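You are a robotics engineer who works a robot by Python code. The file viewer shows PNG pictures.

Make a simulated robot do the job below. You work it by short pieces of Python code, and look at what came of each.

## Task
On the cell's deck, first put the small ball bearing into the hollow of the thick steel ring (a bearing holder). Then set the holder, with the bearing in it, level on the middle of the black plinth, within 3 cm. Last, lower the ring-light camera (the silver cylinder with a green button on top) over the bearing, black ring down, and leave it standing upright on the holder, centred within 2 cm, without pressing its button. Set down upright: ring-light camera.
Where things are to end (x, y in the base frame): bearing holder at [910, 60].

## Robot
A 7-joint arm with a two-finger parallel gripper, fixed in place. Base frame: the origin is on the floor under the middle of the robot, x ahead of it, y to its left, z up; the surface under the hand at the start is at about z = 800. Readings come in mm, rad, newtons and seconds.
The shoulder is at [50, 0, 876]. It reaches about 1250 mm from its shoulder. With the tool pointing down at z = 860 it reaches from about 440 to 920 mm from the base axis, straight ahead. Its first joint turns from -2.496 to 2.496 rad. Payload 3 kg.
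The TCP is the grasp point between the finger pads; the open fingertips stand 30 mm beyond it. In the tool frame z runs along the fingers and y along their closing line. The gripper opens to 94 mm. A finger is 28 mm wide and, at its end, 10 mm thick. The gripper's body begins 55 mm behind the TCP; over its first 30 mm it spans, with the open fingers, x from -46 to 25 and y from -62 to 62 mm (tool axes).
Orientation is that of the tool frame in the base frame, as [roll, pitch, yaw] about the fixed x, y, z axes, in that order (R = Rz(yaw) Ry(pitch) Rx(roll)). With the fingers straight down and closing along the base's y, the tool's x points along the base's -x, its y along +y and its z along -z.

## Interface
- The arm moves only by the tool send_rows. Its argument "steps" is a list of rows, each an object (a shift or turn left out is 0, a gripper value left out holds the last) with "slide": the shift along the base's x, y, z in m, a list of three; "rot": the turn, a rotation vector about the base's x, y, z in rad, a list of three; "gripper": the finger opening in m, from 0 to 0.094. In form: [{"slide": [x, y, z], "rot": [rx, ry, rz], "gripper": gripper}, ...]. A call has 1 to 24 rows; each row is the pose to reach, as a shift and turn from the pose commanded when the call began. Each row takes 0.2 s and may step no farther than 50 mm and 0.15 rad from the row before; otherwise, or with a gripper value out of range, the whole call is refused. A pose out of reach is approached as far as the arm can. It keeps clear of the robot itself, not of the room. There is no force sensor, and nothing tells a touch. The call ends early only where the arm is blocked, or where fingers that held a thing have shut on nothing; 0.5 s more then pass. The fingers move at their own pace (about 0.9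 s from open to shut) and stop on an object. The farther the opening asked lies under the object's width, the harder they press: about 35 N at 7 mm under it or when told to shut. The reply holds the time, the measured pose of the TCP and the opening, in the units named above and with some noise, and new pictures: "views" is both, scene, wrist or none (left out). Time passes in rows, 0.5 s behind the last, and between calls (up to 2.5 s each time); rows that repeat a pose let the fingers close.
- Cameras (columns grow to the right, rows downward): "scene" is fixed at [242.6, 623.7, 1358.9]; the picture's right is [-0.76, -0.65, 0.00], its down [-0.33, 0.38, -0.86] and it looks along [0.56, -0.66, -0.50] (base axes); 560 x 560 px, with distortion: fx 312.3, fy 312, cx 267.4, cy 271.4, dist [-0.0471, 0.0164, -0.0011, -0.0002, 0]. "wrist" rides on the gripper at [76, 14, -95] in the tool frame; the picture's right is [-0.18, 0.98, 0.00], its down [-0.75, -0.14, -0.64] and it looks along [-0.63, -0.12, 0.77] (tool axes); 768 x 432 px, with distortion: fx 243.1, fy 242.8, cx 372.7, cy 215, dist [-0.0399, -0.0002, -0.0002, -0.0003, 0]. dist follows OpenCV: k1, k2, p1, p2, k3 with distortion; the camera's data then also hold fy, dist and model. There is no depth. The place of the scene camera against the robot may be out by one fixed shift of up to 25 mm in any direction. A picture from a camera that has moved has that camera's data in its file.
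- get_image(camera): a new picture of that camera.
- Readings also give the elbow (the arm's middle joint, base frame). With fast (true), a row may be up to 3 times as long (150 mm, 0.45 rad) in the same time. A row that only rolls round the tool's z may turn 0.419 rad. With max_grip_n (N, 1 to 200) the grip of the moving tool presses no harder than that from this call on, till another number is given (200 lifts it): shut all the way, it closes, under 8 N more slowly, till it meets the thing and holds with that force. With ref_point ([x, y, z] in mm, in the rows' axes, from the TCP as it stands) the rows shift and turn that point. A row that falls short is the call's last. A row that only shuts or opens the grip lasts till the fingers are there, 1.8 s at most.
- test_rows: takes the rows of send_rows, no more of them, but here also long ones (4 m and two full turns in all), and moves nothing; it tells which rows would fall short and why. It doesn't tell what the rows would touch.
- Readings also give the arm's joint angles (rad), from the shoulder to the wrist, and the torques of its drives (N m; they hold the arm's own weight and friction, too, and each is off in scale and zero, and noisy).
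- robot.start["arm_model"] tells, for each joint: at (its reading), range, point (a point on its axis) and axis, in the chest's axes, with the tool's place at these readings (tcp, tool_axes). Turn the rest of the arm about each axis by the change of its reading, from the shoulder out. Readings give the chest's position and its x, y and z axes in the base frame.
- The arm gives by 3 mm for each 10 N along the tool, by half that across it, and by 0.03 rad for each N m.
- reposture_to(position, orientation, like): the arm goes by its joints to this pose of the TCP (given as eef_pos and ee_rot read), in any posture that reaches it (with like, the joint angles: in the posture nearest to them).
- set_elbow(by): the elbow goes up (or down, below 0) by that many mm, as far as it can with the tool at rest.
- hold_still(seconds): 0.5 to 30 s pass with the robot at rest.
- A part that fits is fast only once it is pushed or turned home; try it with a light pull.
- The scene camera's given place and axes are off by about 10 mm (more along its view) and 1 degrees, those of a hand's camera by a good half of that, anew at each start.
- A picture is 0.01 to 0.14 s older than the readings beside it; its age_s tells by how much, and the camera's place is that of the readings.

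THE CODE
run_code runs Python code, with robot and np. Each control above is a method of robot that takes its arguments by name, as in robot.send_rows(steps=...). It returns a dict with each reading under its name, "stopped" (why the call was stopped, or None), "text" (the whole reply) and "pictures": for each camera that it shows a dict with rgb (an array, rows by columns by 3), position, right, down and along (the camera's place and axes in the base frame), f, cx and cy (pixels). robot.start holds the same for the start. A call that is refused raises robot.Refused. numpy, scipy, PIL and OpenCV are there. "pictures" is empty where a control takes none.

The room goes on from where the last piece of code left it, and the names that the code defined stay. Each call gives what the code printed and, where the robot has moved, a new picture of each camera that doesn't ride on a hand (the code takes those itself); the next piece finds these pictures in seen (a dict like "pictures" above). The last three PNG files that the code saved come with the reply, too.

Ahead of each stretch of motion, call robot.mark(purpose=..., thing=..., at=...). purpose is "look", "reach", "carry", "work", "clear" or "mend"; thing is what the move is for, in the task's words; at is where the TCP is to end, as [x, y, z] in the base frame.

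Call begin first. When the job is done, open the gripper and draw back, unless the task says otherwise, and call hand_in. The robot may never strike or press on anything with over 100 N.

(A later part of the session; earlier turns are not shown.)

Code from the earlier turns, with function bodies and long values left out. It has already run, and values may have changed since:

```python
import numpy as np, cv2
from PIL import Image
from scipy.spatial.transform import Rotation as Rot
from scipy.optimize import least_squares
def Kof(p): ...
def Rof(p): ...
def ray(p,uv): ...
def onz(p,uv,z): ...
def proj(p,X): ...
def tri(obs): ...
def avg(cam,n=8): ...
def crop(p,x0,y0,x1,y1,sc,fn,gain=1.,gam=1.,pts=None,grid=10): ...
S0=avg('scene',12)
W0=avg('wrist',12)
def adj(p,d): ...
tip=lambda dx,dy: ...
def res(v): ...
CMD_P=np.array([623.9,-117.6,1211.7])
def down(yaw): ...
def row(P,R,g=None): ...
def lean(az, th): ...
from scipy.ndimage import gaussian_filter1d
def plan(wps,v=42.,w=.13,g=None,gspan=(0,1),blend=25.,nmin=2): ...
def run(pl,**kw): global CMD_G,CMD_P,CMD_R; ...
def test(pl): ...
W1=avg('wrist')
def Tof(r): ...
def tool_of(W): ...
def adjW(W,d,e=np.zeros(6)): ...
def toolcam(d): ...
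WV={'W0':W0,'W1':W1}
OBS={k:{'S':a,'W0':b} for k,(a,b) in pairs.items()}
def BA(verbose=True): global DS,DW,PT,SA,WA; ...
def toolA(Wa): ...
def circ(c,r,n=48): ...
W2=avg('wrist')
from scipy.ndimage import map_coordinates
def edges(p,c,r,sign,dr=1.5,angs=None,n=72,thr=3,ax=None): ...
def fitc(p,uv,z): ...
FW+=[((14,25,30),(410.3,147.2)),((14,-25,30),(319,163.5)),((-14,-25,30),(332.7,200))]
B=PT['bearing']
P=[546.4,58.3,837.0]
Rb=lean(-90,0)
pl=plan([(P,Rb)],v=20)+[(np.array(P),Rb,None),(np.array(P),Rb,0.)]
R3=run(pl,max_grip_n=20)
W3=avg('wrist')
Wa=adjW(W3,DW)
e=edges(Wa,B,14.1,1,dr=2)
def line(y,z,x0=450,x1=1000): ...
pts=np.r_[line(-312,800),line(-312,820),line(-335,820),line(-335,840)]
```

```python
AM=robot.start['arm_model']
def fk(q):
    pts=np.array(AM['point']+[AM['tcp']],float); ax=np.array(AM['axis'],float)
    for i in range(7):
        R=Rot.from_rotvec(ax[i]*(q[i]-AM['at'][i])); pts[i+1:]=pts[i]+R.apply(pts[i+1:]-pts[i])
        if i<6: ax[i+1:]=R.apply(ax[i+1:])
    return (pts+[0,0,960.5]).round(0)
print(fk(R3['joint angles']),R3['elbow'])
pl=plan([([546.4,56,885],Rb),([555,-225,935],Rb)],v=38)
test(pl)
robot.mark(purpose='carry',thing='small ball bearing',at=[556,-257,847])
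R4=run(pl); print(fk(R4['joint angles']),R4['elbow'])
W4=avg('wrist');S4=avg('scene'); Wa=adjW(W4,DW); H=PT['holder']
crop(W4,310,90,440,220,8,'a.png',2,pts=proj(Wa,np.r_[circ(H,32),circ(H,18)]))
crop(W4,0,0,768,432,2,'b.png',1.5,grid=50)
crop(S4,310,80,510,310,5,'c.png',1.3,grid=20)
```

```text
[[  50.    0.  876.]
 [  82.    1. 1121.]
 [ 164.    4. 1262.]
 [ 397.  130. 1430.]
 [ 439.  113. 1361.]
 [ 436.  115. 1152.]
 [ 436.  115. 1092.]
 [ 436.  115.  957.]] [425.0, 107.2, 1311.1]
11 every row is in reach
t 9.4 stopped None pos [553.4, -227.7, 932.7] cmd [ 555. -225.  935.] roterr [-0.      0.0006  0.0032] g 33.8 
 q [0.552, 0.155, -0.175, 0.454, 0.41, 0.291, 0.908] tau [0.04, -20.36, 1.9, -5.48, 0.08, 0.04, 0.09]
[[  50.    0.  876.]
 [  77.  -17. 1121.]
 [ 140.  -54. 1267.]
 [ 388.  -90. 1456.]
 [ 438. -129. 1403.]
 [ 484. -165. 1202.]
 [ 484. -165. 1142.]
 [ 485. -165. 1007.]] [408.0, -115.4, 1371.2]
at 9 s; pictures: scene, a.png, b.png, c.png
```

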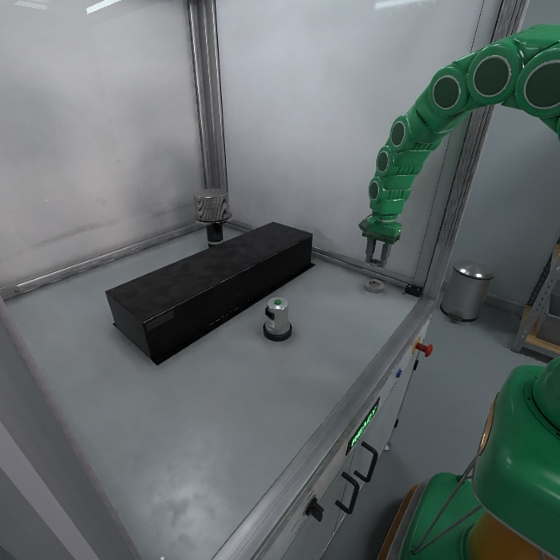

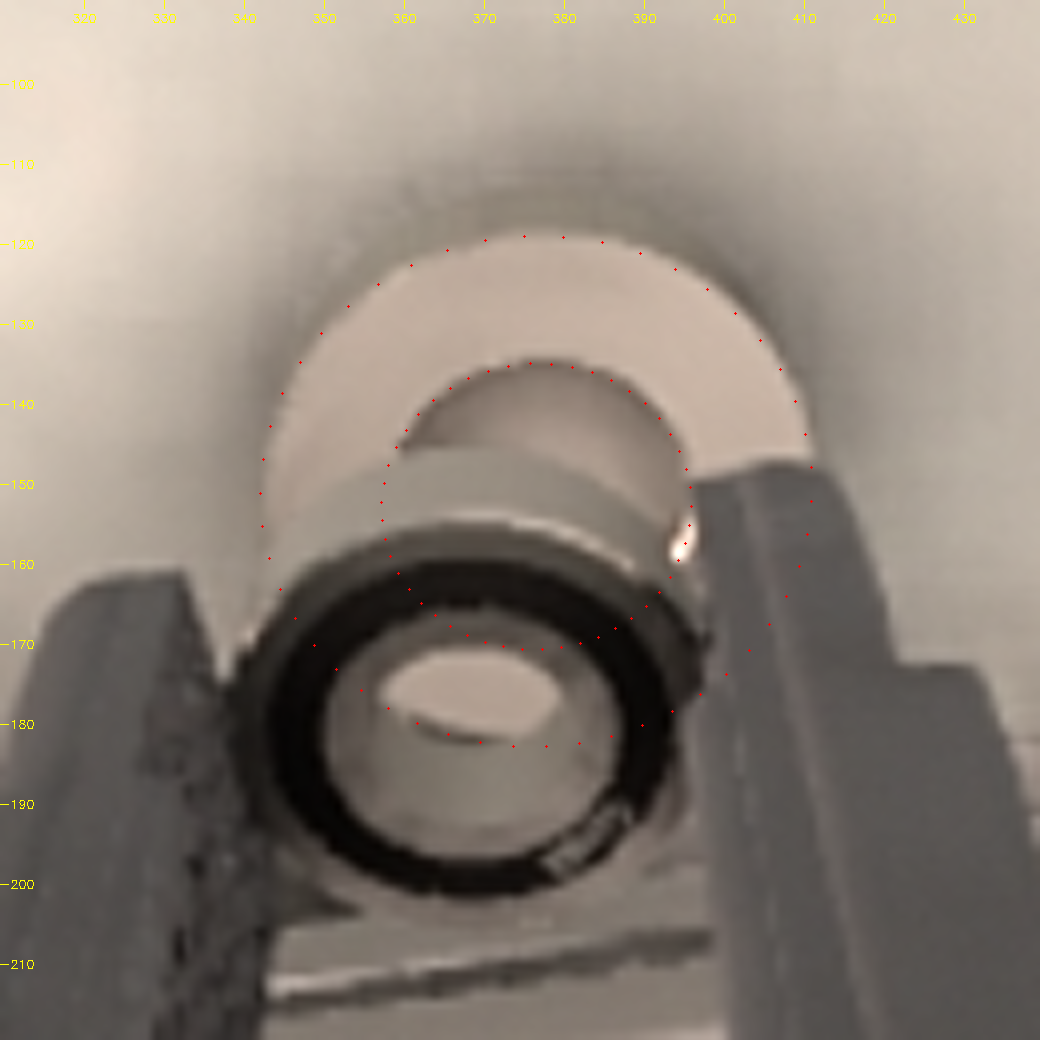

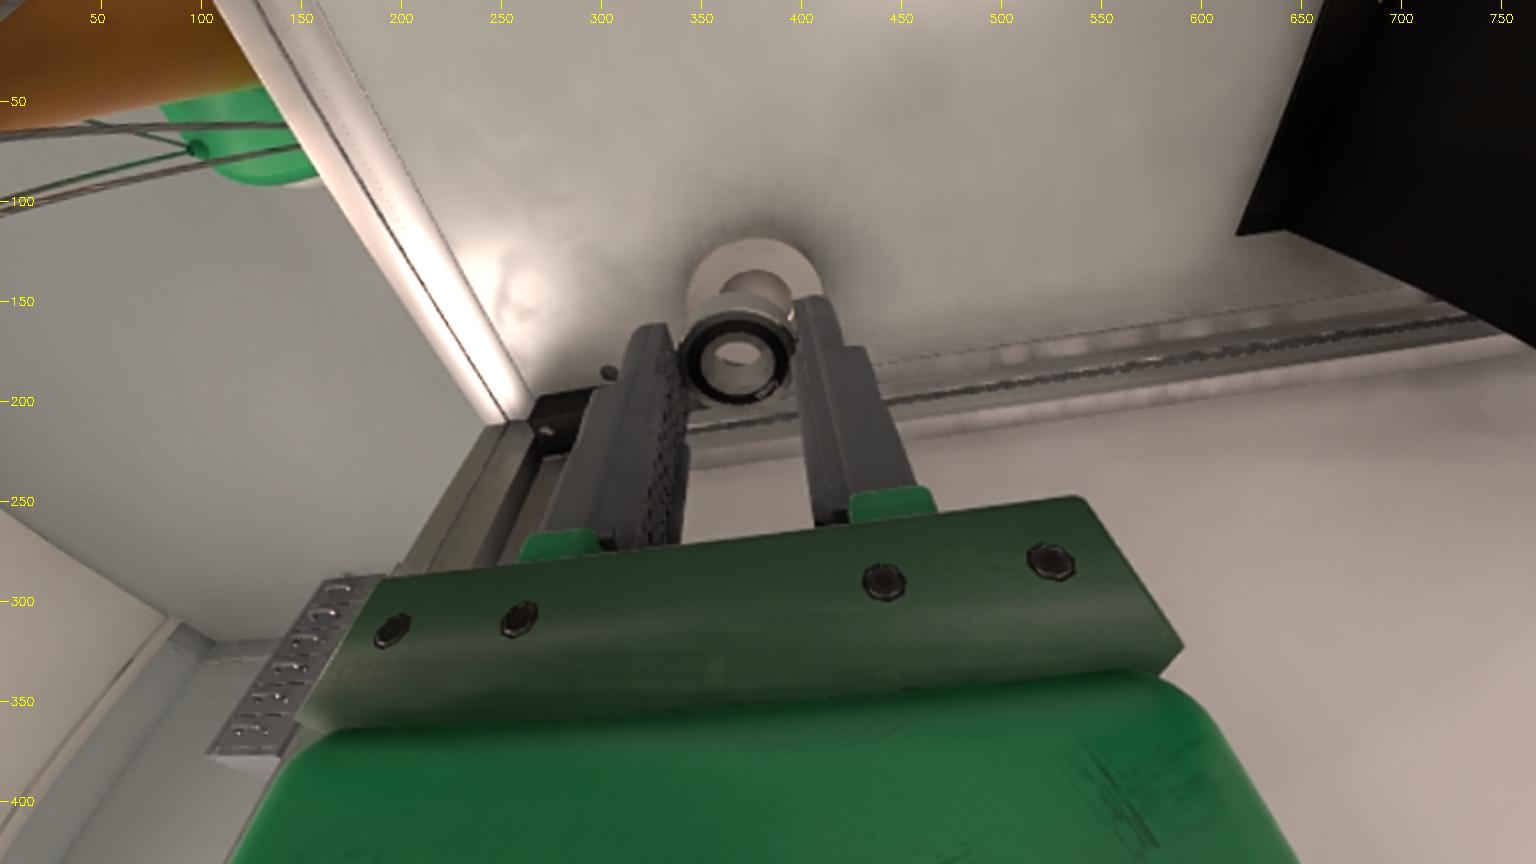

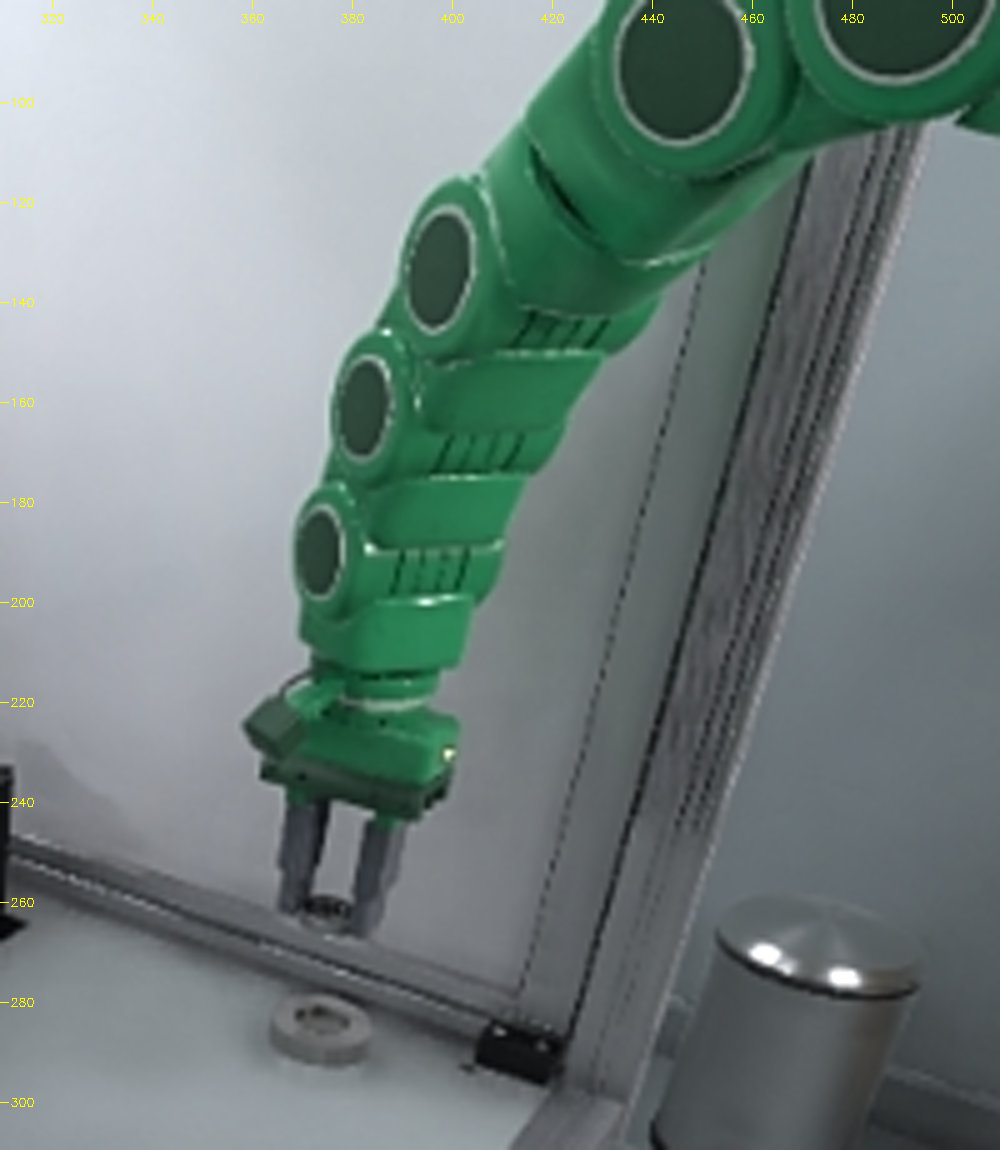

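```python
Wa=adjW(W4,DW); print(tool_of(W4)[0])
eo=edges(Wa,H,32,-1,angs=np.arange(5,175,3),thr=1.5); ei=edges(Wa,H,18,1,angs=np.arange(10,140,4),thr=1.5)
for z in (813,815,817): print(z,fitc(Wa,eo,z),fitc(Wa,ei,z))
f=fitc(Wa,eo,815); OBS['holder']['W4']=tuple(proj(Wa,[f[0],f[1],815])[0])
W0a=adjW(W0,DW); e0=edges(W0a,H,32,-1,dr=3,thr=1.);e0i=edges(W0a,H,18,1,dr=3,thr=1.); f=fitc(W0a,e0,815); print('W0',f,fitc(W0a,e0i,815)); OBS['holder']['W0']=tuple(proj(W0a,[f[0],f[1],815])[0])
WV['W4']=W4; OBS['fl_nearR']['W4']=(616.8,117.8); OBS['screw']={'S':(403,293),'W4':(304,186)}
BA(); H=PT['holder']
tc=toolcam(DW); tc['rgb']=W4['rgb']
for r0,sg in((14.1,1),(10.35,-1)):
    e=edges(tc,[0,0,24],r0,sg,thr=1.5); print([fitc(tc,e,z) for z in(23,24,25)])
print(toolA(WA['W4'])[0])
```

```text
[ 555.37986425 -227.50687889  933.00187927]
813 [ 557.12 -257.65   32.3     0.15   57.  ] [ 557.22 -257.14   17.95    0.09   33.  ]
815 [ 557.25 -256.69   32.      0.15   57.  ] [ 557.34 -256.19   17.78    0.09   33.  ]
817 [ 557.38 -255.73   31.69    0.15   57.  ] [ 557.47 -255.24   17.61    0.09   33.  ]
W0 [ 557.99 -256.56   31.97    0.23   72.  ] [ 557.83 -256.32   17.7     0.2    66.  ]
FW [-0.   0.1]
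FW [-0.2 -0. ]
FW [-0.5 -0.3]
FW [-0.7  0.4]
FW [ 0.8 -0.3]
FW [0.5 0.2]
FW [-1.1 -0. ]
FW [ 0.6 -0.7]
FW [0.5 0.5]
cost 11.503905961720221 fw -0.049631726148358445
DS [ 12.6549 -11.7219  -8.7961  -0.003   -0.004    0.0087]
DW [-4.7331  1.8302  2.7285 -0.0031 -0.0008 -0.0021] [0.4915 0.4809 0.4922 0.0024 0.0023 0.0024]
button [656.7 114.3 897.6] [0.8 0.6 1.2]
holder [ 557.3 -256.8  814.8] [0.6 1.2 2.2]
pl_nearR_top [ 812.5 -265.5  915.3] [1.4 2.3 1.6]
pl_nearL_top [812.9 389.8 915.5] [1.5 1.6 1.6]
pl_farL_top [995.1 390.3 915.7] [2.3 1.7 1.7]
pl_farR_top [ 995.  -265.9  915.5] [2.3 2.3 1.7]
fl_nearL [791.2 391.  798.5] [2.  1.7 2.2]
fl_nearR [ 788.5 -267.1  798.4] [1.9 1.6 2.2]
bearing [547.7  59.2 810.7] [0.4 0.9 1.8]
screw [ 470.6 -287.5  799.9] [1.1 1.4 2. ]
[array([ 0.16,  0.22, 13.99,  0.1 , 72.  ]), array([-0.46,  0.08, 14.11,  0.1 , 72.  ]), array([-1.07, -0.05, 14.23,  0.11, 72.  ])]
[array([ 0.19,  0.24, 10.24,  0.1 , 72.  ]), array([-0.42,  0.1 , 10.33,  0.1 , 72.  ]), array([-1.04, -0.03, 10.42,  0.1 , 72.  ])]
[ 555.43813022 -227.51478149  933.12605698]
at 9 s; pictures: none, as the robot has not moved
```

```python
pl=plan([([556.7,-254.5,885],Rb),([556.7,-254.5,857],Rb)],v=25,blend=12)
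R5=run(pl)
def meas(n=8,show='a.png'):
    W=avg('wrist',n); Wa=adjW(W,DW); p,R=tool_of(W); print('tool',p.round(1))
    tc=toolcam(DW); tc['rgb']=W['rgb']; Ht=R.T@(H-p)
    eo=edges(tc,Ht,32,-1,dr=2.5,angs=np.arange(-62,62,2),thr=1.)
    eb=edges(tc,[0,0,24],14.1,1,thr=1.5)
    print('pred holder in tool',Ht.round(2))
    for dz in(-1.5,0,1.5): print(' holder',(Ht[2]+dz).round(1),fitc(tc,eo,Ht[2]+dz))
    print(' bearing',fitc(tc,eb,24))
    crop(W,295,105,445,215,9,show,2,pts=np.r_[eo,proj(tc,circ(Ht,17.75))])
    return W,tc,eo
W5,tc5,eo5=meas()
crop(W5,295,105,445,215,9,'b.png',2)
S5=avg('scene');crop(S5,330,200,430,310,10,'c.png',1.5);
```

```text
t 11.0 stopped None pos [557.0, -253.7, 854.9] cmd [ 556.7 -254.5  857. ] roterr [-0.001   0.0006  0.0012] g 33.8 
 q [0.571, 0.202, -0.154, 0.461, 0.394, 0.234, 0.869] tau [1.46, -20.1, 2.02, -3.9, -0.09, 0.0, -0.02]
tool [ 557.1 -253.2  855. ]
pred holder in tool [-3.62  0.18 40.14]
 holder 38.6 [-7.4  -0.11 36.18  1.11 39.  ]
 holder 40.1 [-8.3  -0.29 36.6   1.13 39.  ]
 holder 41.6 [-9.21 -0.47 37.01  1.14 39.  ]
 bearing [-0.45  0.1  14.11  0.11 72.  ]
at 11 s; pictures: scene, a.png, b.png, c.png
```

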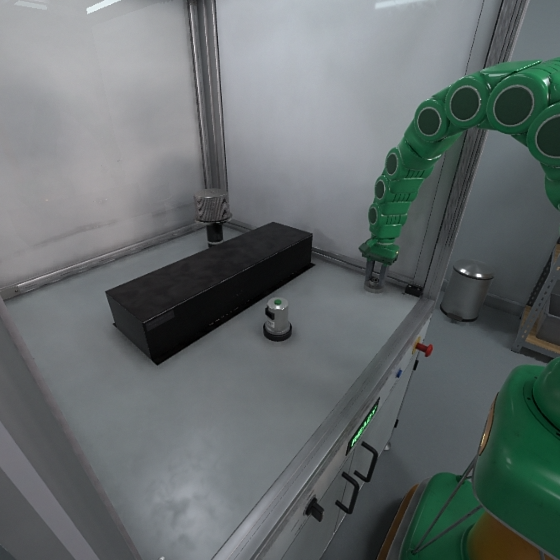

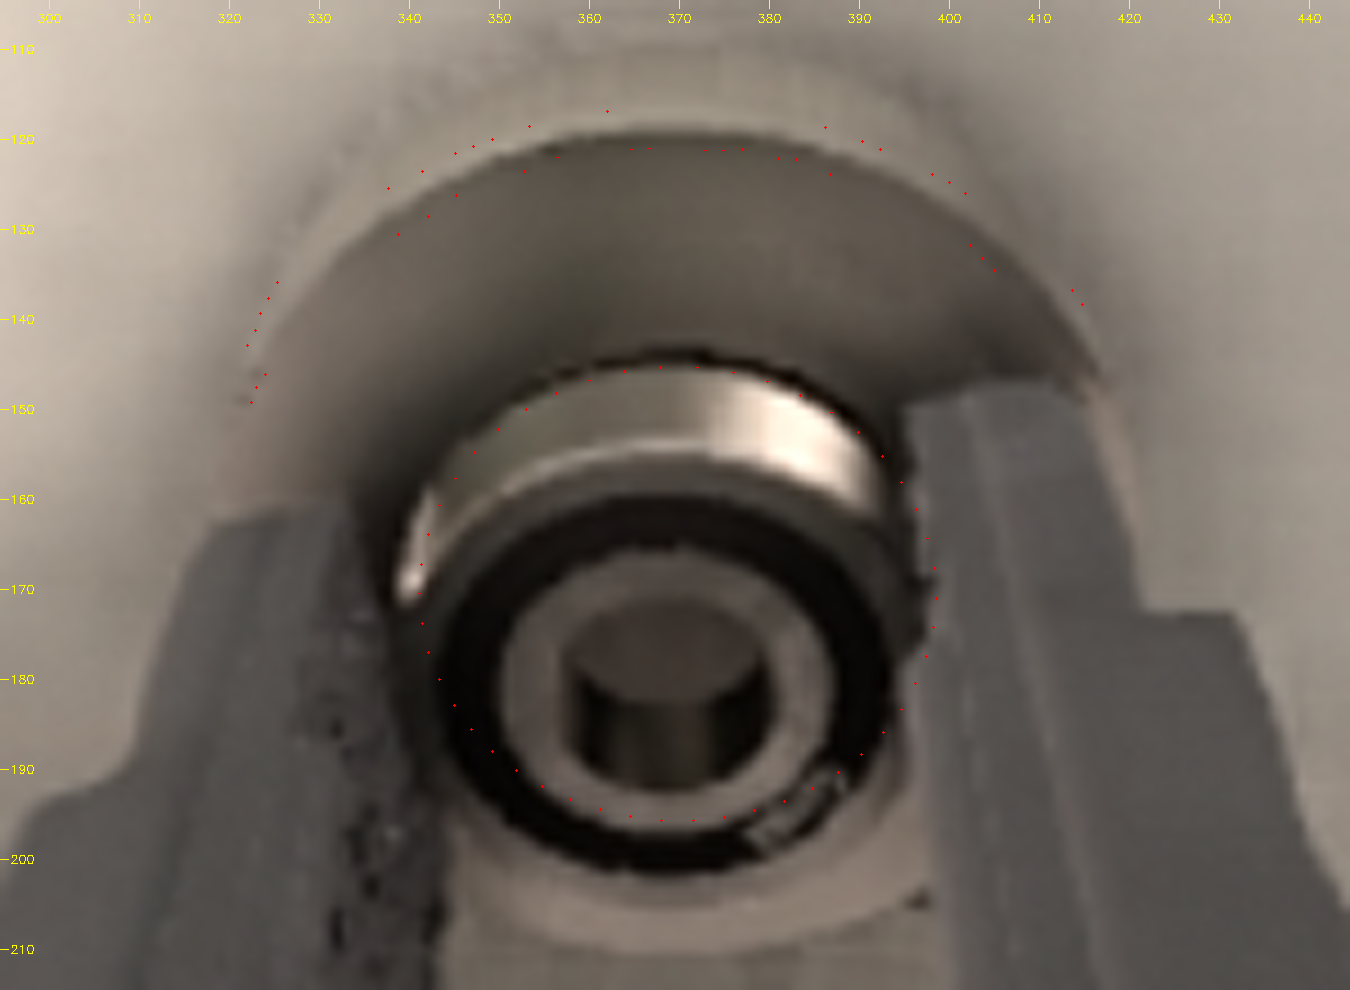

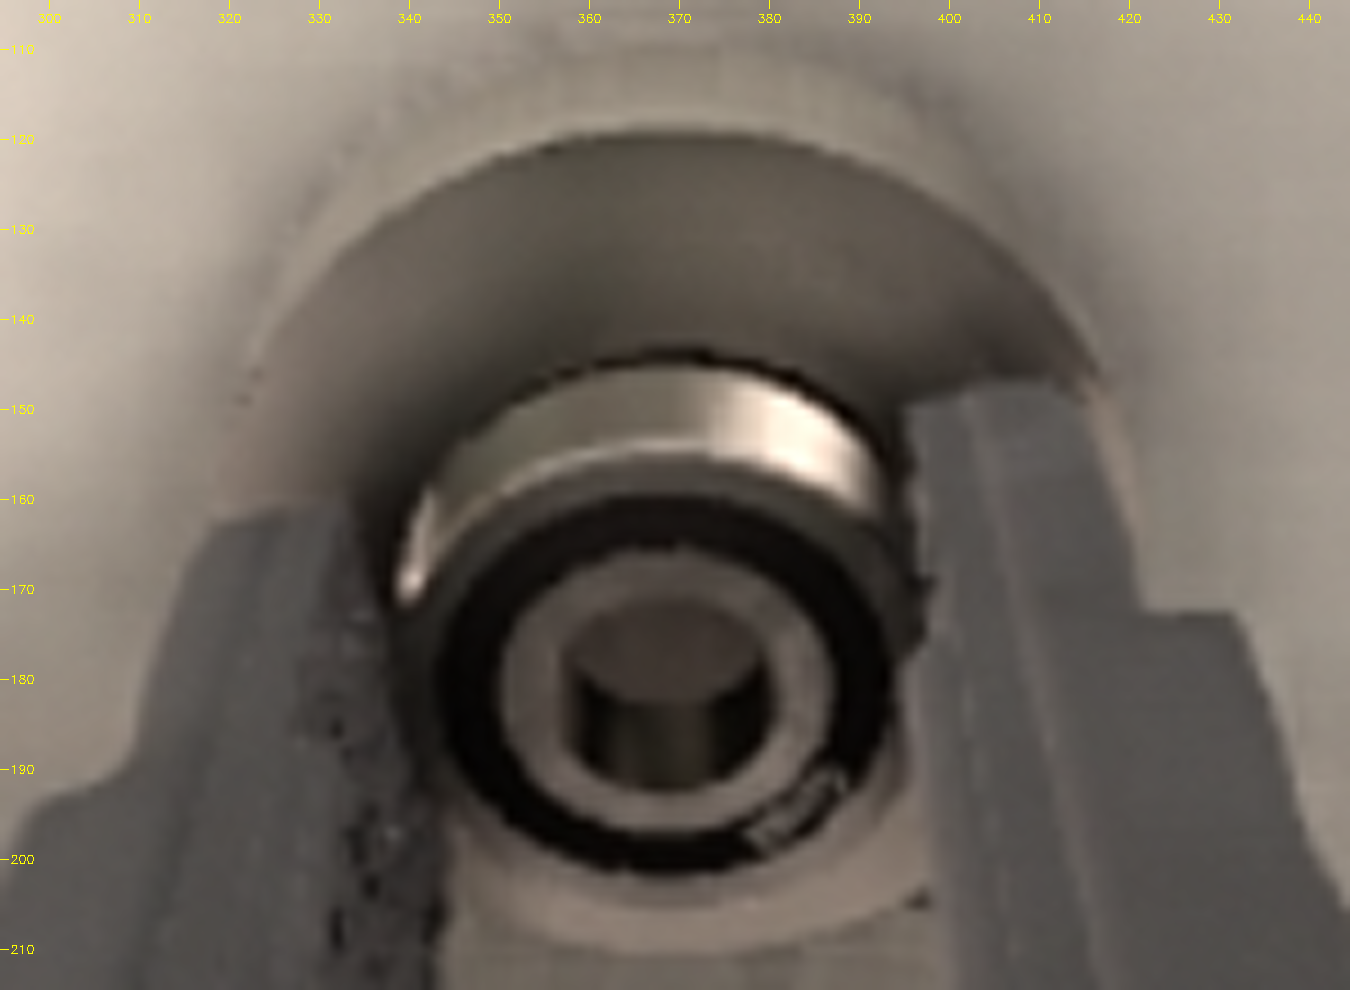

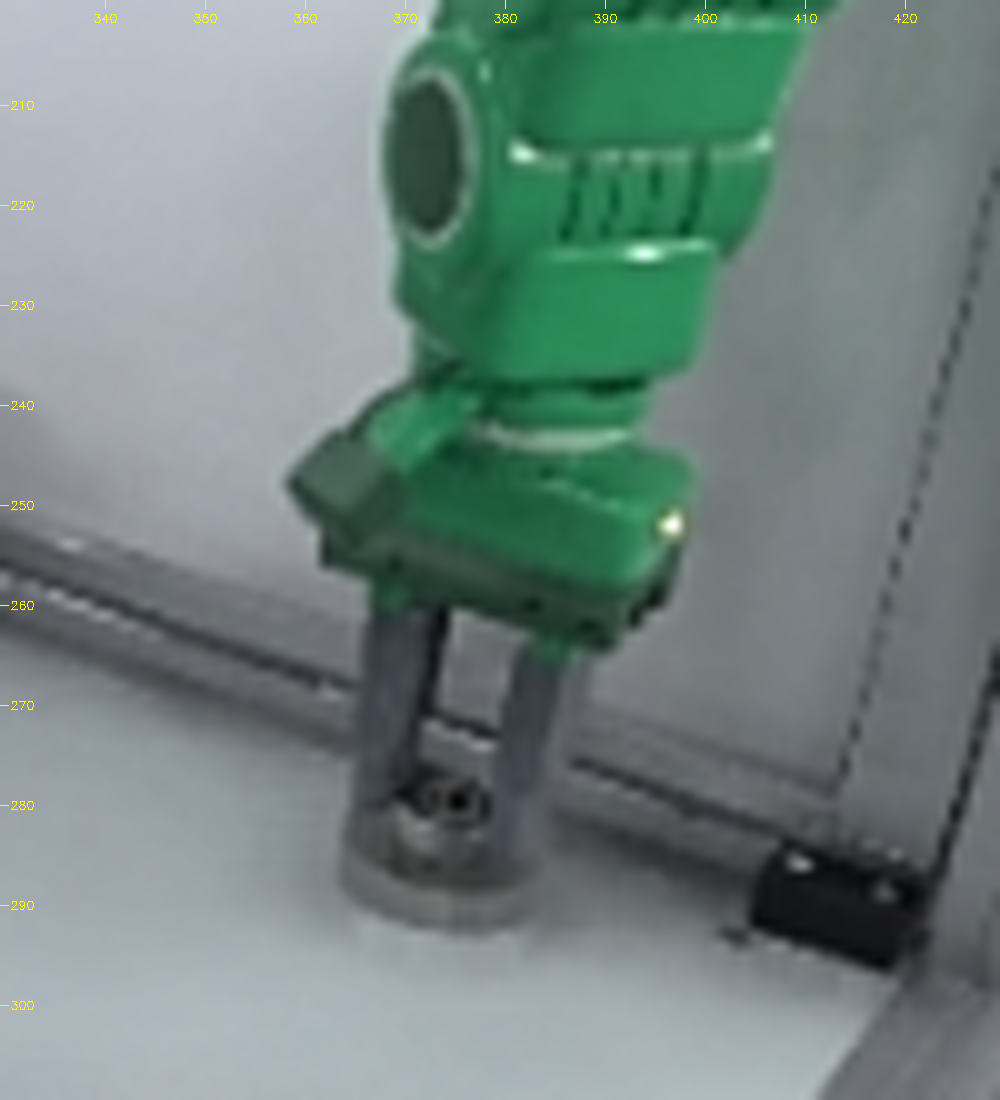

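```python
def hfit(tc,Ht,zs=(-2,-1,0,1,2)):
    e1=edges(tc,Ht,32,1,dr=2.5,angs=np.arange(-40,66,2),thr=2.); e2=edges(tc,Ht,32,-1,dr=2.5,angs=np.arange(160,216,2),thr=1.)
    e3=edges(tc,Ht,18.6,1,dr=1.5,angs=np.arange(-25,55,3),thr=1.5)
    for dz in zs: print(' holder',(Ht[2]+dz).round(1),fitc(tc,np.r_[e1,e2],Ht[2]+dz), fitc(tc,e3,Ht[2]+dz) if len(e3)>5 else None)
    return e1,e2,e3
Ht=np.array([-3,0,40.]); e1,e2,e3=hfit(tc5,Ht)
f=fitc(tc5,np.r_[e1,e2],40); print('hollow radius',np.linalg.norm(onz(tc5,e3,40)[:,:2]-f[:2],axis=1).round(1))
crop(W5,295,105,445,215,9,'a.png',2,pts=np.r_[e1,e2,e3,proj(tc5,circ([f[0],f[1],55],f[2]))])
Wa=WA['W4']; e4=edges(Wa,H,32,-1,dr=1.5,angs=np.arange(235,258,2),thr=1.5)
for z in(813,815,817): print(fitc(Wa,np.r_[eo,e4],z))
crop(W4,330,100,420,200,10,'b.png',2,pts=np.r_[eo,e4,ei])
```

```text
holder 38.0 [-1.18  0.66 31.11  0.08 81.  ] [-2.55  0.02 18.92  0.1  27.  ]
 holder 39.0 [-1.74  0.54 31.35  0.08 81.  ] [-3.11 -0.1  19.06  0.1  27.  ]
 holder 40.0 [-2.29  0.43 31.59  0.08 81.  ] [-3.68 -0.22 19.21  0.1  27.  ]
 holder 41.0 [-2.85  0.31 31.83  0.08 81.  ] [-4.24 -0.34 19.35  0.11 27.  ]
 holder 42.0 [-3.41  0.2  32.07  0.08 81.  ] [-4.81 -0.46 19.49  0.11 27.  ]
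hollow radius [18.5 18.2 18.4 17.9 18.  17.8 18.  17.7 17.6 17.4 17.8 17.8 17.8 17.8
 17.8 17.4 17.5 17.7 17.7 17.7 17.9 17.8 17.8 17.8 17.7 17.7 17.8]
[ 557.29 -257.24   32.04    0.19   69.  ]
[ 557.42 -256.29   31.74    0.19   69.  ]
[ 557.54 -255.34   31.43    0.19   69.  ]
at 11 s; pictures: a.png, b.png
```

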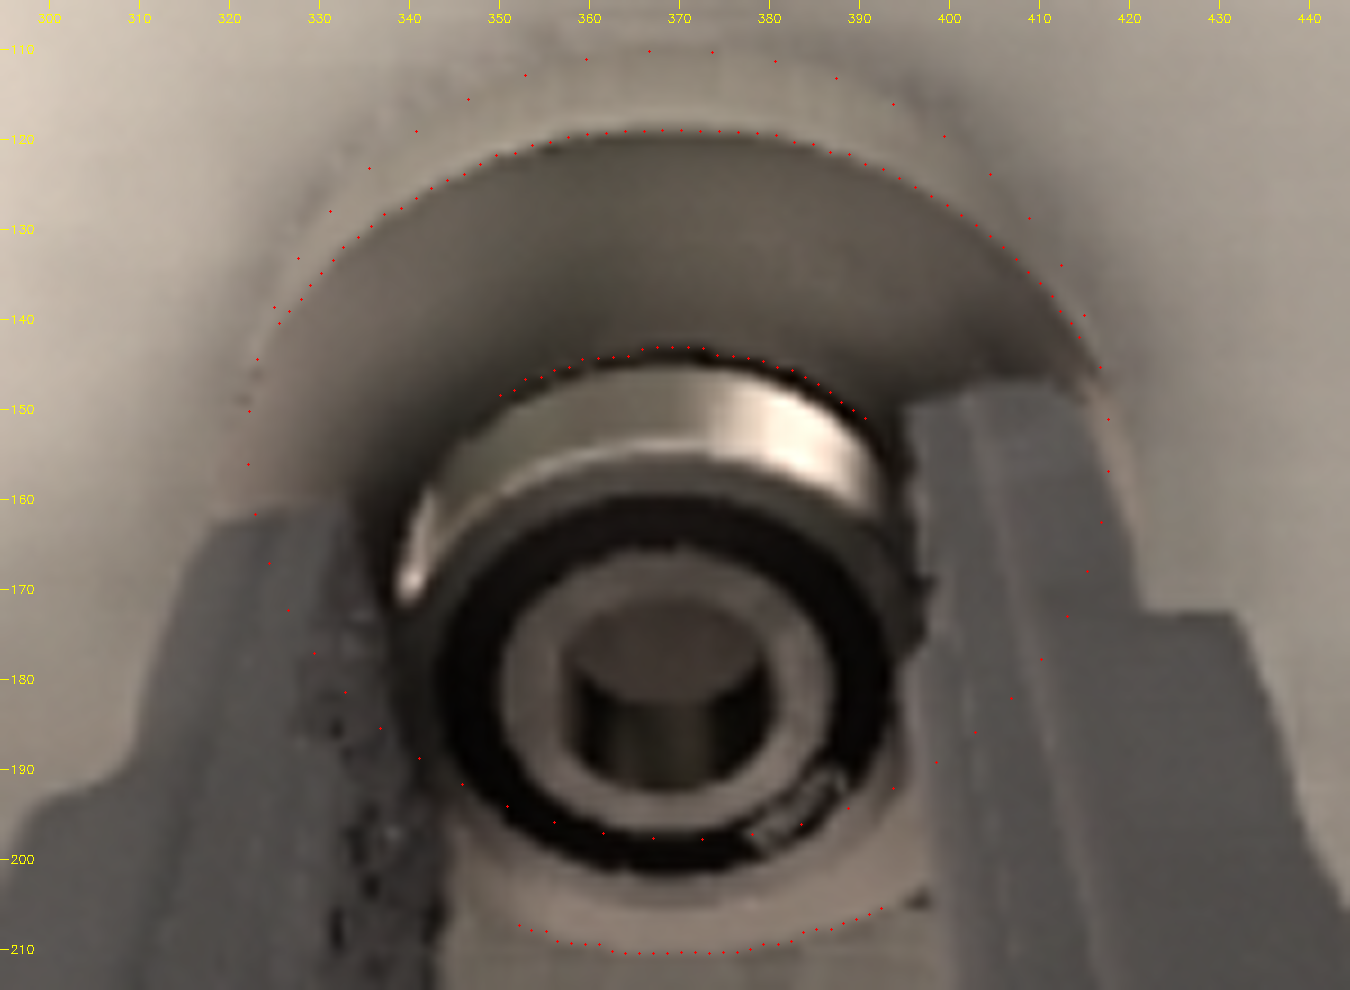

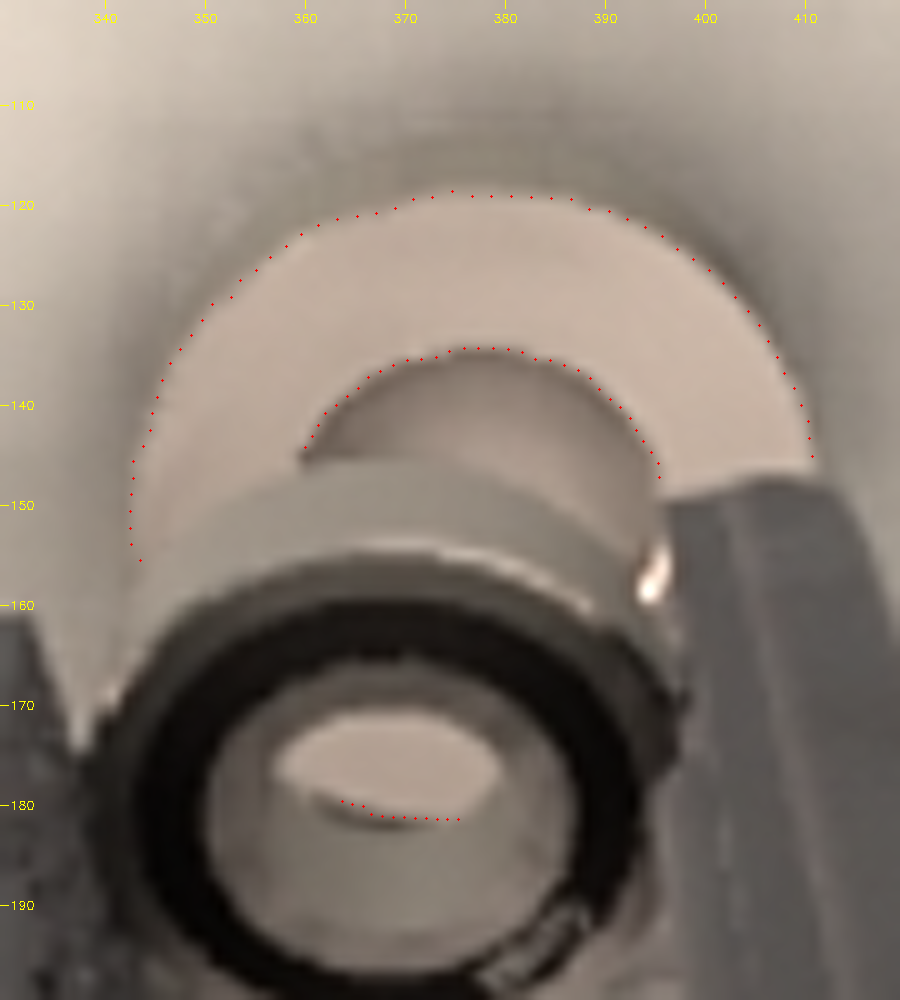

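```python
R6=run(plan([(CMD_P+[0.2,-2.3,-4.5],Rb)],v=20)[1:])
def look():
    W=avg('wrist',8); tc=toolcam(DW); tc['rgb']=W['rgb']; print('tool',tool_of(W)[0].round(1))
    eb=edges(tc,[0,0,24],14.1,1,thr=1.5,dr=2); print(' bearing',fitc(tc,eb,24)); return W,tc
W6,tc6=look(); e=hfit(tc6,np.array([-.5,0,36.5]),(-1,0,1))
crop(W6,295,105,445,215,9,'a.png',2,pts=np.concatenate([x for x in e if len(x)]));
```

```text
t 11.9 stopped None pos [556.8, -256.4, 851.6] cmd [ 556.9 -256.8  852.5] roterr [-0.001   0.0006  0.0012] g 33.8 
 q [0.572, 0.206, -0.152, 0.461, 0.393, 0.232, 0.867] tau [0.78, -20.07, 2.29, -4.44, 0.04, -0.13, 0.06]
tool [ 558.9 -255.8  850.7]
 bearing [-0.39  0.06 14.16  0.14 61.  ]
 holder 35.5 [-0.08  0.18 31.49  0.08 81.  ] [-0.88  0.15 18.44  0.05 27.  ]
 holder 36.5 [-0.63  0.06 31.74  0.08 81.  ] [-1.44  0.03 18.58  0.05 27.  ]
 holder 37.5 [-1.19 -0.06 31.99  0.09 81.  ] [-2.01 -0.09 18.73  0.05 27.  ]
at 12 s; pictures: scene, a.png
```

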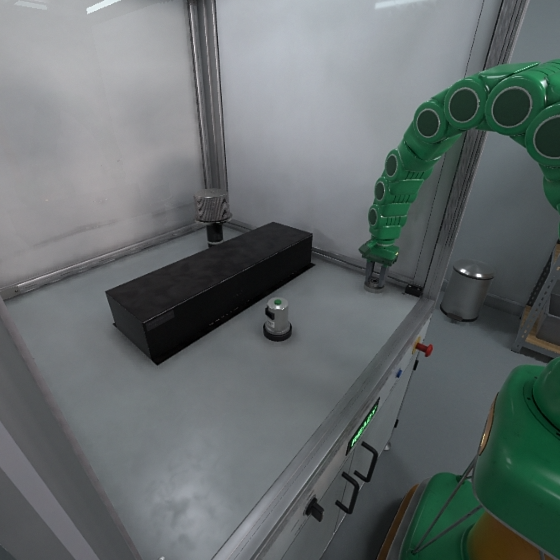

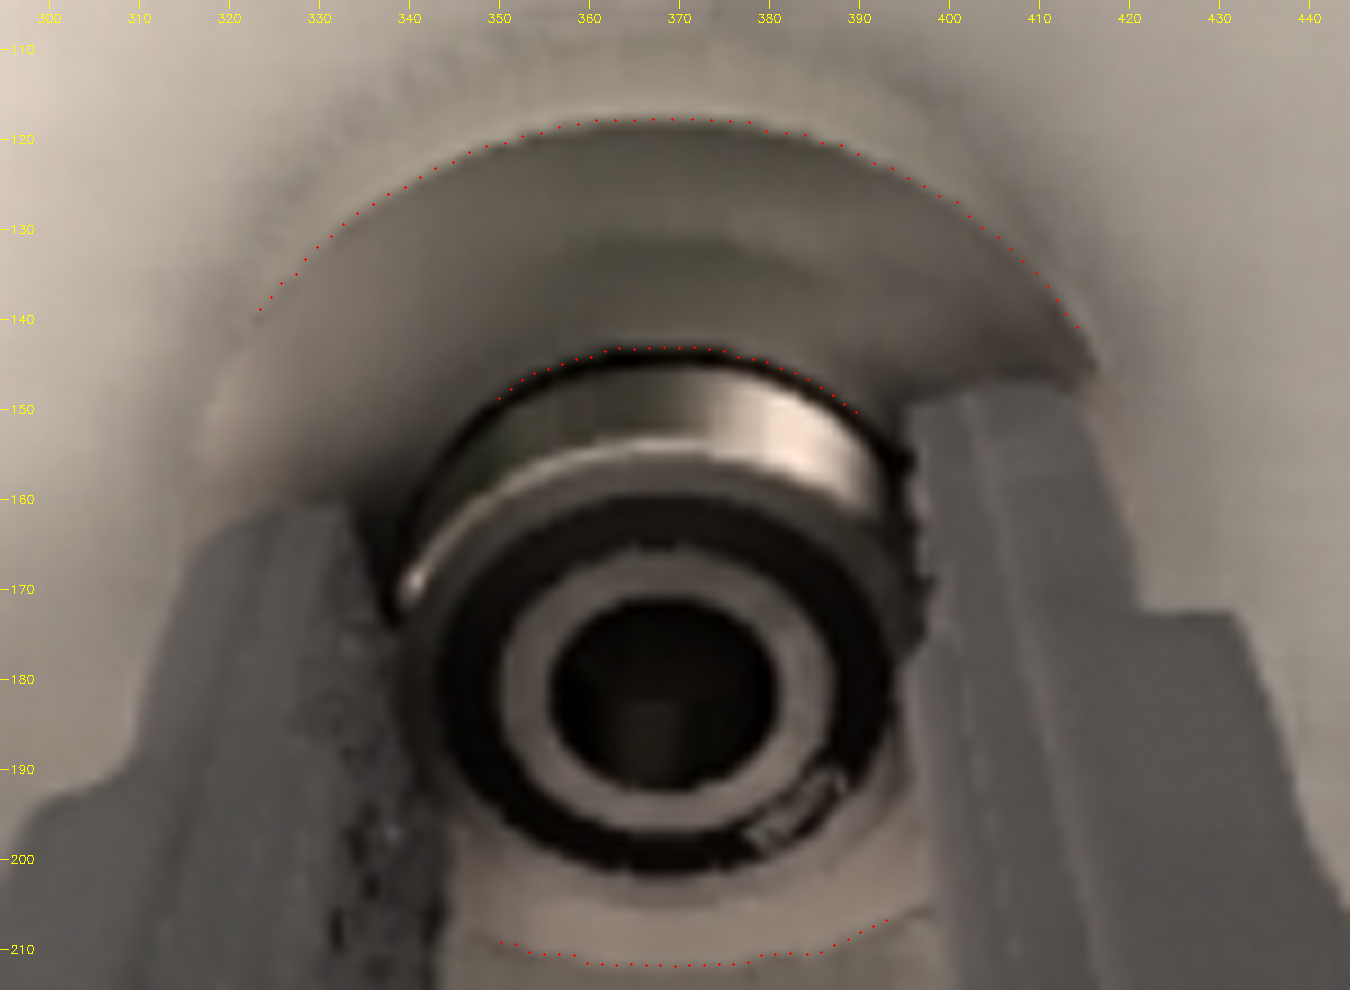

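```python
R7=run(plan([(CMD_P+[0,-.2,-6.0],Rb)],v=20))
W7,tc7=look(); e=hfit(tc7,np.array([-.5,0,30.7]),(-1,0,1,2,3))
crop(W7,295,100,445,220,9,'a.png',2);
```

```text
t 12.8 stopped None pos [556.6, -258.0, 847.1] cmd [ 556.9 -257.   846.5] roterr [0.001  0.0026 0.0002] g 33.8 
 q [0.574, 0.209, -0.154, 0.461, 0.393, 0.23, 0.867] tau [0.73, -12.99, 1.36, -2.64, -0.02, -1.45, -0.02]
tool [ 558.1 -256.8  847.2]
 bearing [ 0.    0.14 14.97  0.47 62.  ]
 holder 29.7 [-0.02  0.23 31.02  0.07 81.  ] [-1.14 -0.28 18.77  0.07 27.  ]
 holder 30.7 [-0.6   0.1  31.28  0.07 81.  ] [-1.74 -0.41 18.93  0.07 27.  ]
 holder 31.7 [-1.19 -0.02 31.53  0.07 81.  ] [-2.33 -0.54 19.08  0.07 27.  ]
 holder 32.7 [-1.77 -0.15 31.79  0.07 81.  ] [-2.93 -0.68 19.24  0.07 27.  ]
 holder 33.7 [-2.36 -0.28 32.04  0.07 81.  ] [-3.52 -0.81 19.39  0.07 27.  ]
at 13 s; pictures: scene, a.png
```

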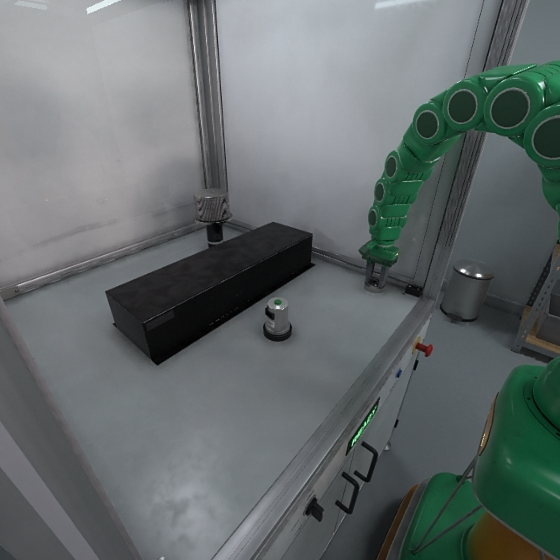

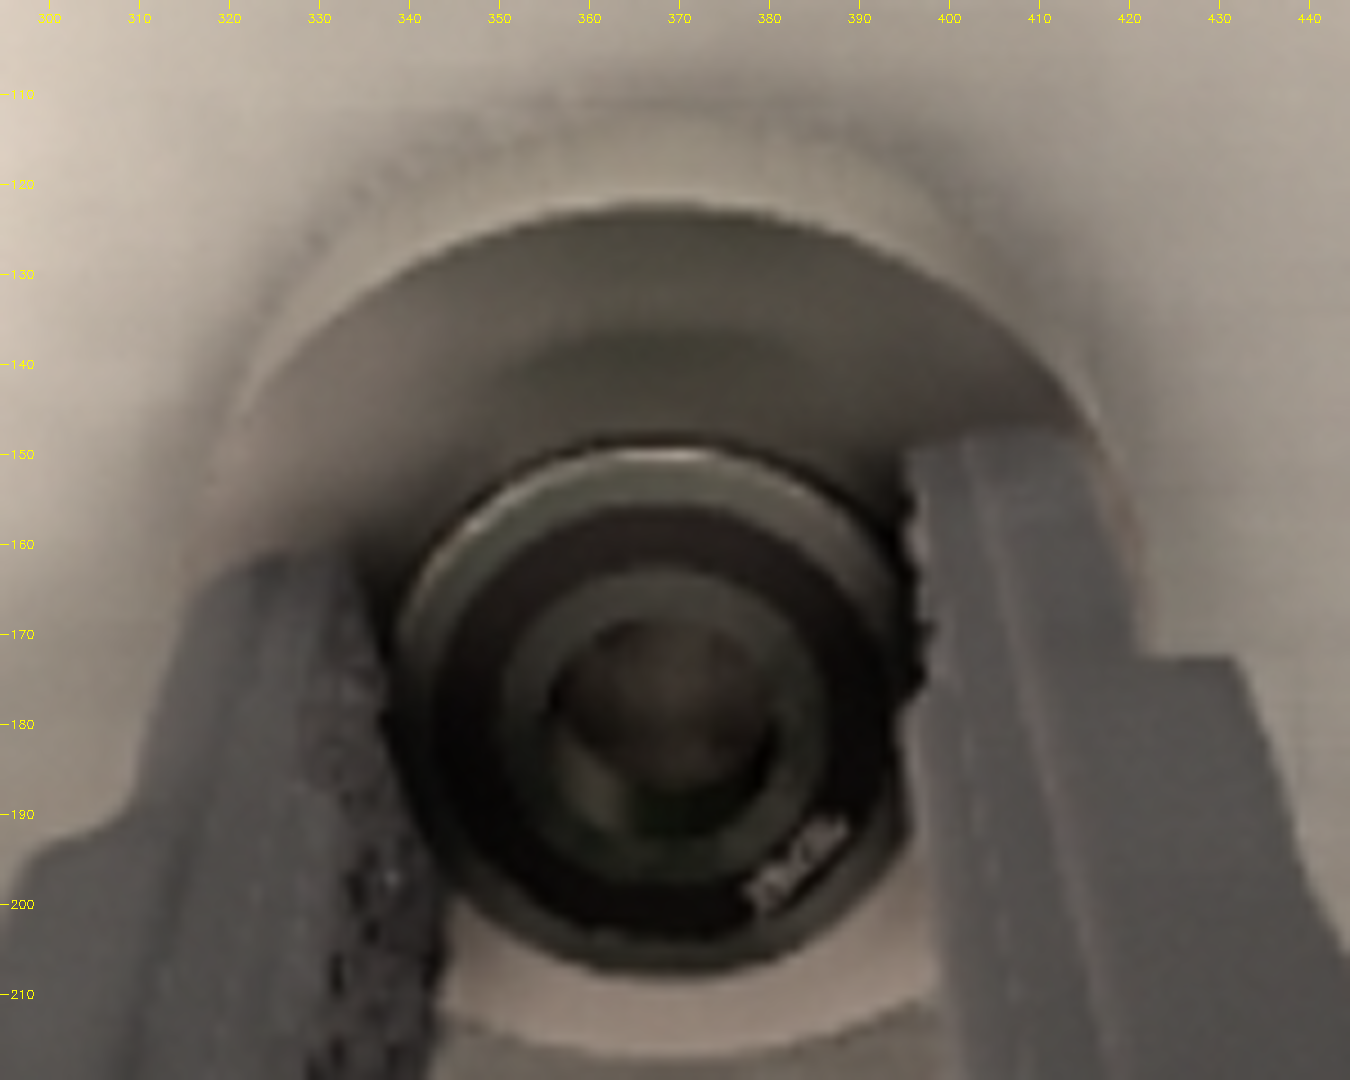

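```python
def framecam(p,c,R):
    q=dict(p); q['position']=R.T@(p['position']-np.array(c)); q['right'],q['down'],q['along']=(R.T@Rof(p)).T; return q
def bfit(tc,c0,t0,rings=((14.11,1,None),(10.33,-1,None))):
    v=np.r_[c0,0,np.radians(t0)]
    for it in range(3):
        q=framecam(tc,v[:3],Rot.from_rotvec([v[3],v[4],0]).as_matrix())
        E=[(r,edges(q,[0,0,0],r,s,dr=1.3,thr=1.,angs=a)) for r,s,a in rings]
        def res(v):
            q=framecam(tc,v[:3],Rot.from_rotvec([v[3],v[4],0]).as_matrix())
            return np.concatenate([np.linalg.norm(onz(q,e,0)[:,:2],axis=1)-r for r,e in E if len(e)])
        o=least_squares(res,v,loss='soft_l1',f_scale=.1); v=o.x
    print('c',v[:3].round(2),'tilt',np.degrees(v[3:]).round(1),'res',np.median(np.abs(o.fun)).round(2),len(o.fun))
    return v,framecam(tc,v[:3],Rot.from_rotvec([v[3],v[4],0]).as_matrix())
v5,q5=bfit(tc5,[-.4,0,24],0); v6,q6=bfit(tc6,[-.4,0,24],0); v7,q7=bfit(tc7,[.4,0,24],-15)
pp=lambda q:proj(q,np.r_[circ([0,0,0],17.15),circ([0,0,0],7.3),circ([0,0,10.8],7.3),circ([0,0,10.8],17.15)])
a=crop(W5,330,135,405,220,10,None,1.6,.6,pts=pp(q5)); b=crop(W7,330,135,405,220,10,None,1.6,.6,pts=pp(q7))
Image.fromarray(np.hstack([a,b])).save('a.png')
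S7=avg('scene',16); a=crop(S7,355,262,395,302,18,None,2); b=crop(S5,355,262,395,302,18,None,2); Image.fromarray(np.hstack([b,a])).save('b.png')
```

```text
c [ 0.09  0.24 23.11] tilt [0.5 1.5] res 0.09 144
c [ 0.14  0.24 23.03] tilt [0.6 1.5] res 0.09 144
c [ 1.05  0.24 22.83] tilt [  1.3 -12.5] res 0.12 143
at 13 s; pictures: a.png, b.png
```

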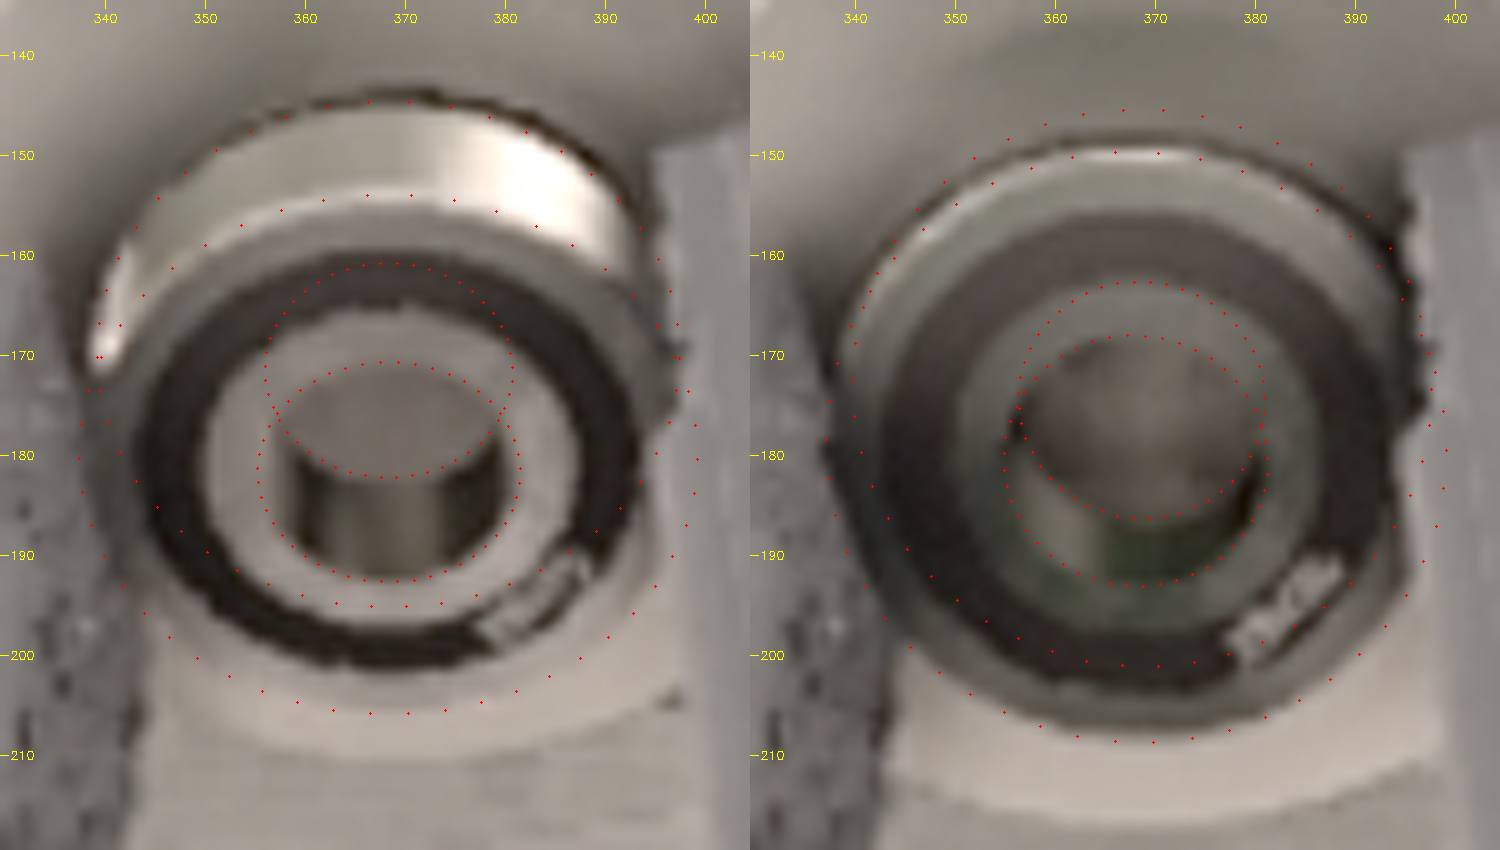

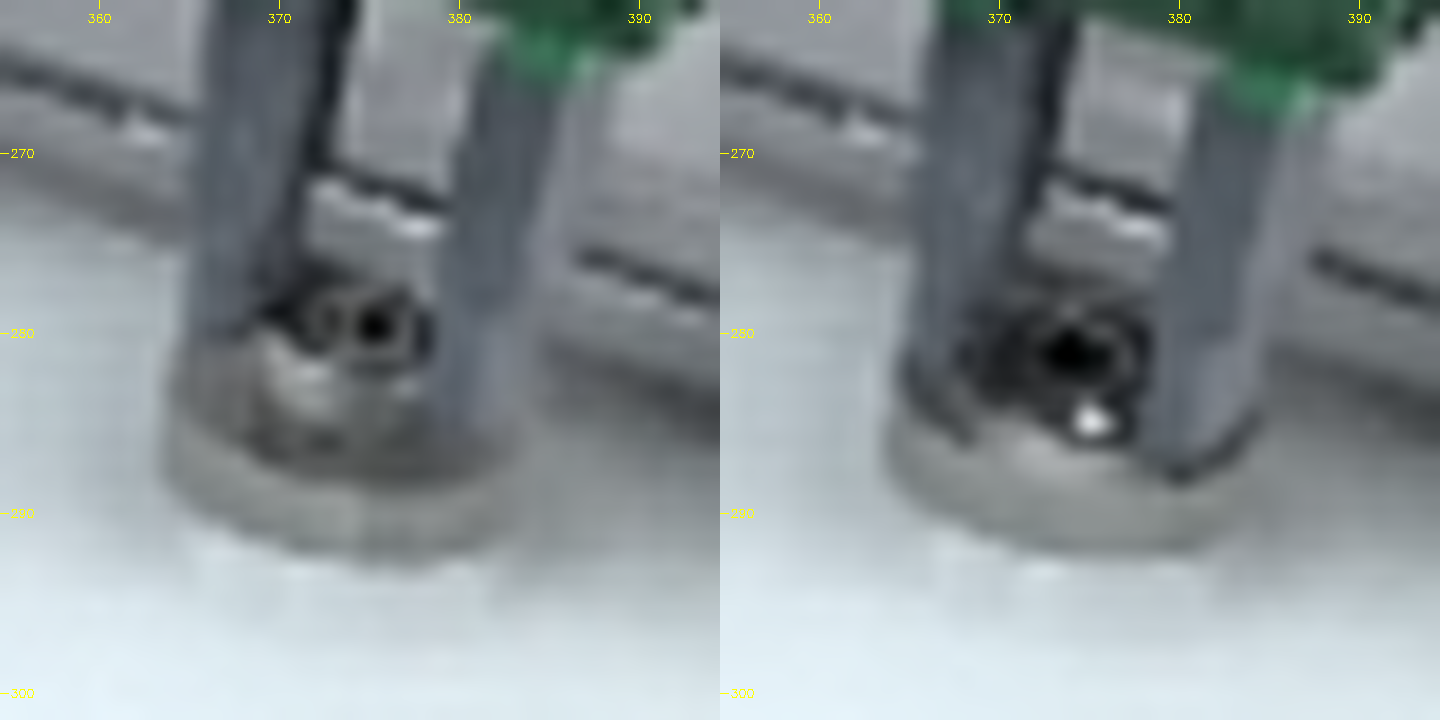

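```python
P0=CMD_P.copy()
robot.mark(purpose='mend',thing='small ball bearing',at=(P0+[0,6,3.8]).tolist())
pl=[(P0+d,Rb,None) for d in np.array([[0,0,5],[0,.3,11],[0,3,13],[0,6,12],[0,6,9],[0,6,6.5],[0,6,4.7],[0,6,3.8]])]
R8=run(pl)
W8,tc8=look(); v8,q8=bfit(tc8,[.4,0,23],-4); e=hfit(tc8,np.array([-6.5,0,34.]),(-1,0,1,2))
crop(W8,295,105,445,225,9,'a.png',2);
```

```text
t 14.5 stopped None pos [558.0, -251.8, 850.8] cmd [ 556.9 -251.   850.3] roterr [ 0.     -0.0016  0.0032] g 34.1 
 q [0.564, 0.206, -0.152, 0.463, 0.398, 0.229, 0.873] tau [-0.78, -18.21, 1.82, -2.52, 0.16, 0.49, 0.03]
tool [ 559.1 -250.7  850.8]
 bearing [-0.54 -0.07 14.45  0.18 66.  ]
c [ 0.29  0.33 22.22] tilt [1.8 0.6] res 0.12 144
 holder 33.0 [-6.21 -0.61 31.11  0.08 80.  ] [-7.01 -0.44 18.62  0.14 27.  ]
 holder 34.0 [-6.83 -0.74 31.36  0.08 80.  ] [-7.64 -0.57 18.77  0.14 27.  ]
 holder 35.0 [-7.45 -0.88 31.61  0.08 80.  ] [-8.26 -0.7  18.92  0.14 27.  ]
 holder 36.0 [-8.07 -1.01 31.86  0.08 80.  ] [-8.89 -0.83 19.07  0.15 27.  ]
at 15 s; pictures: scene, a.png
```

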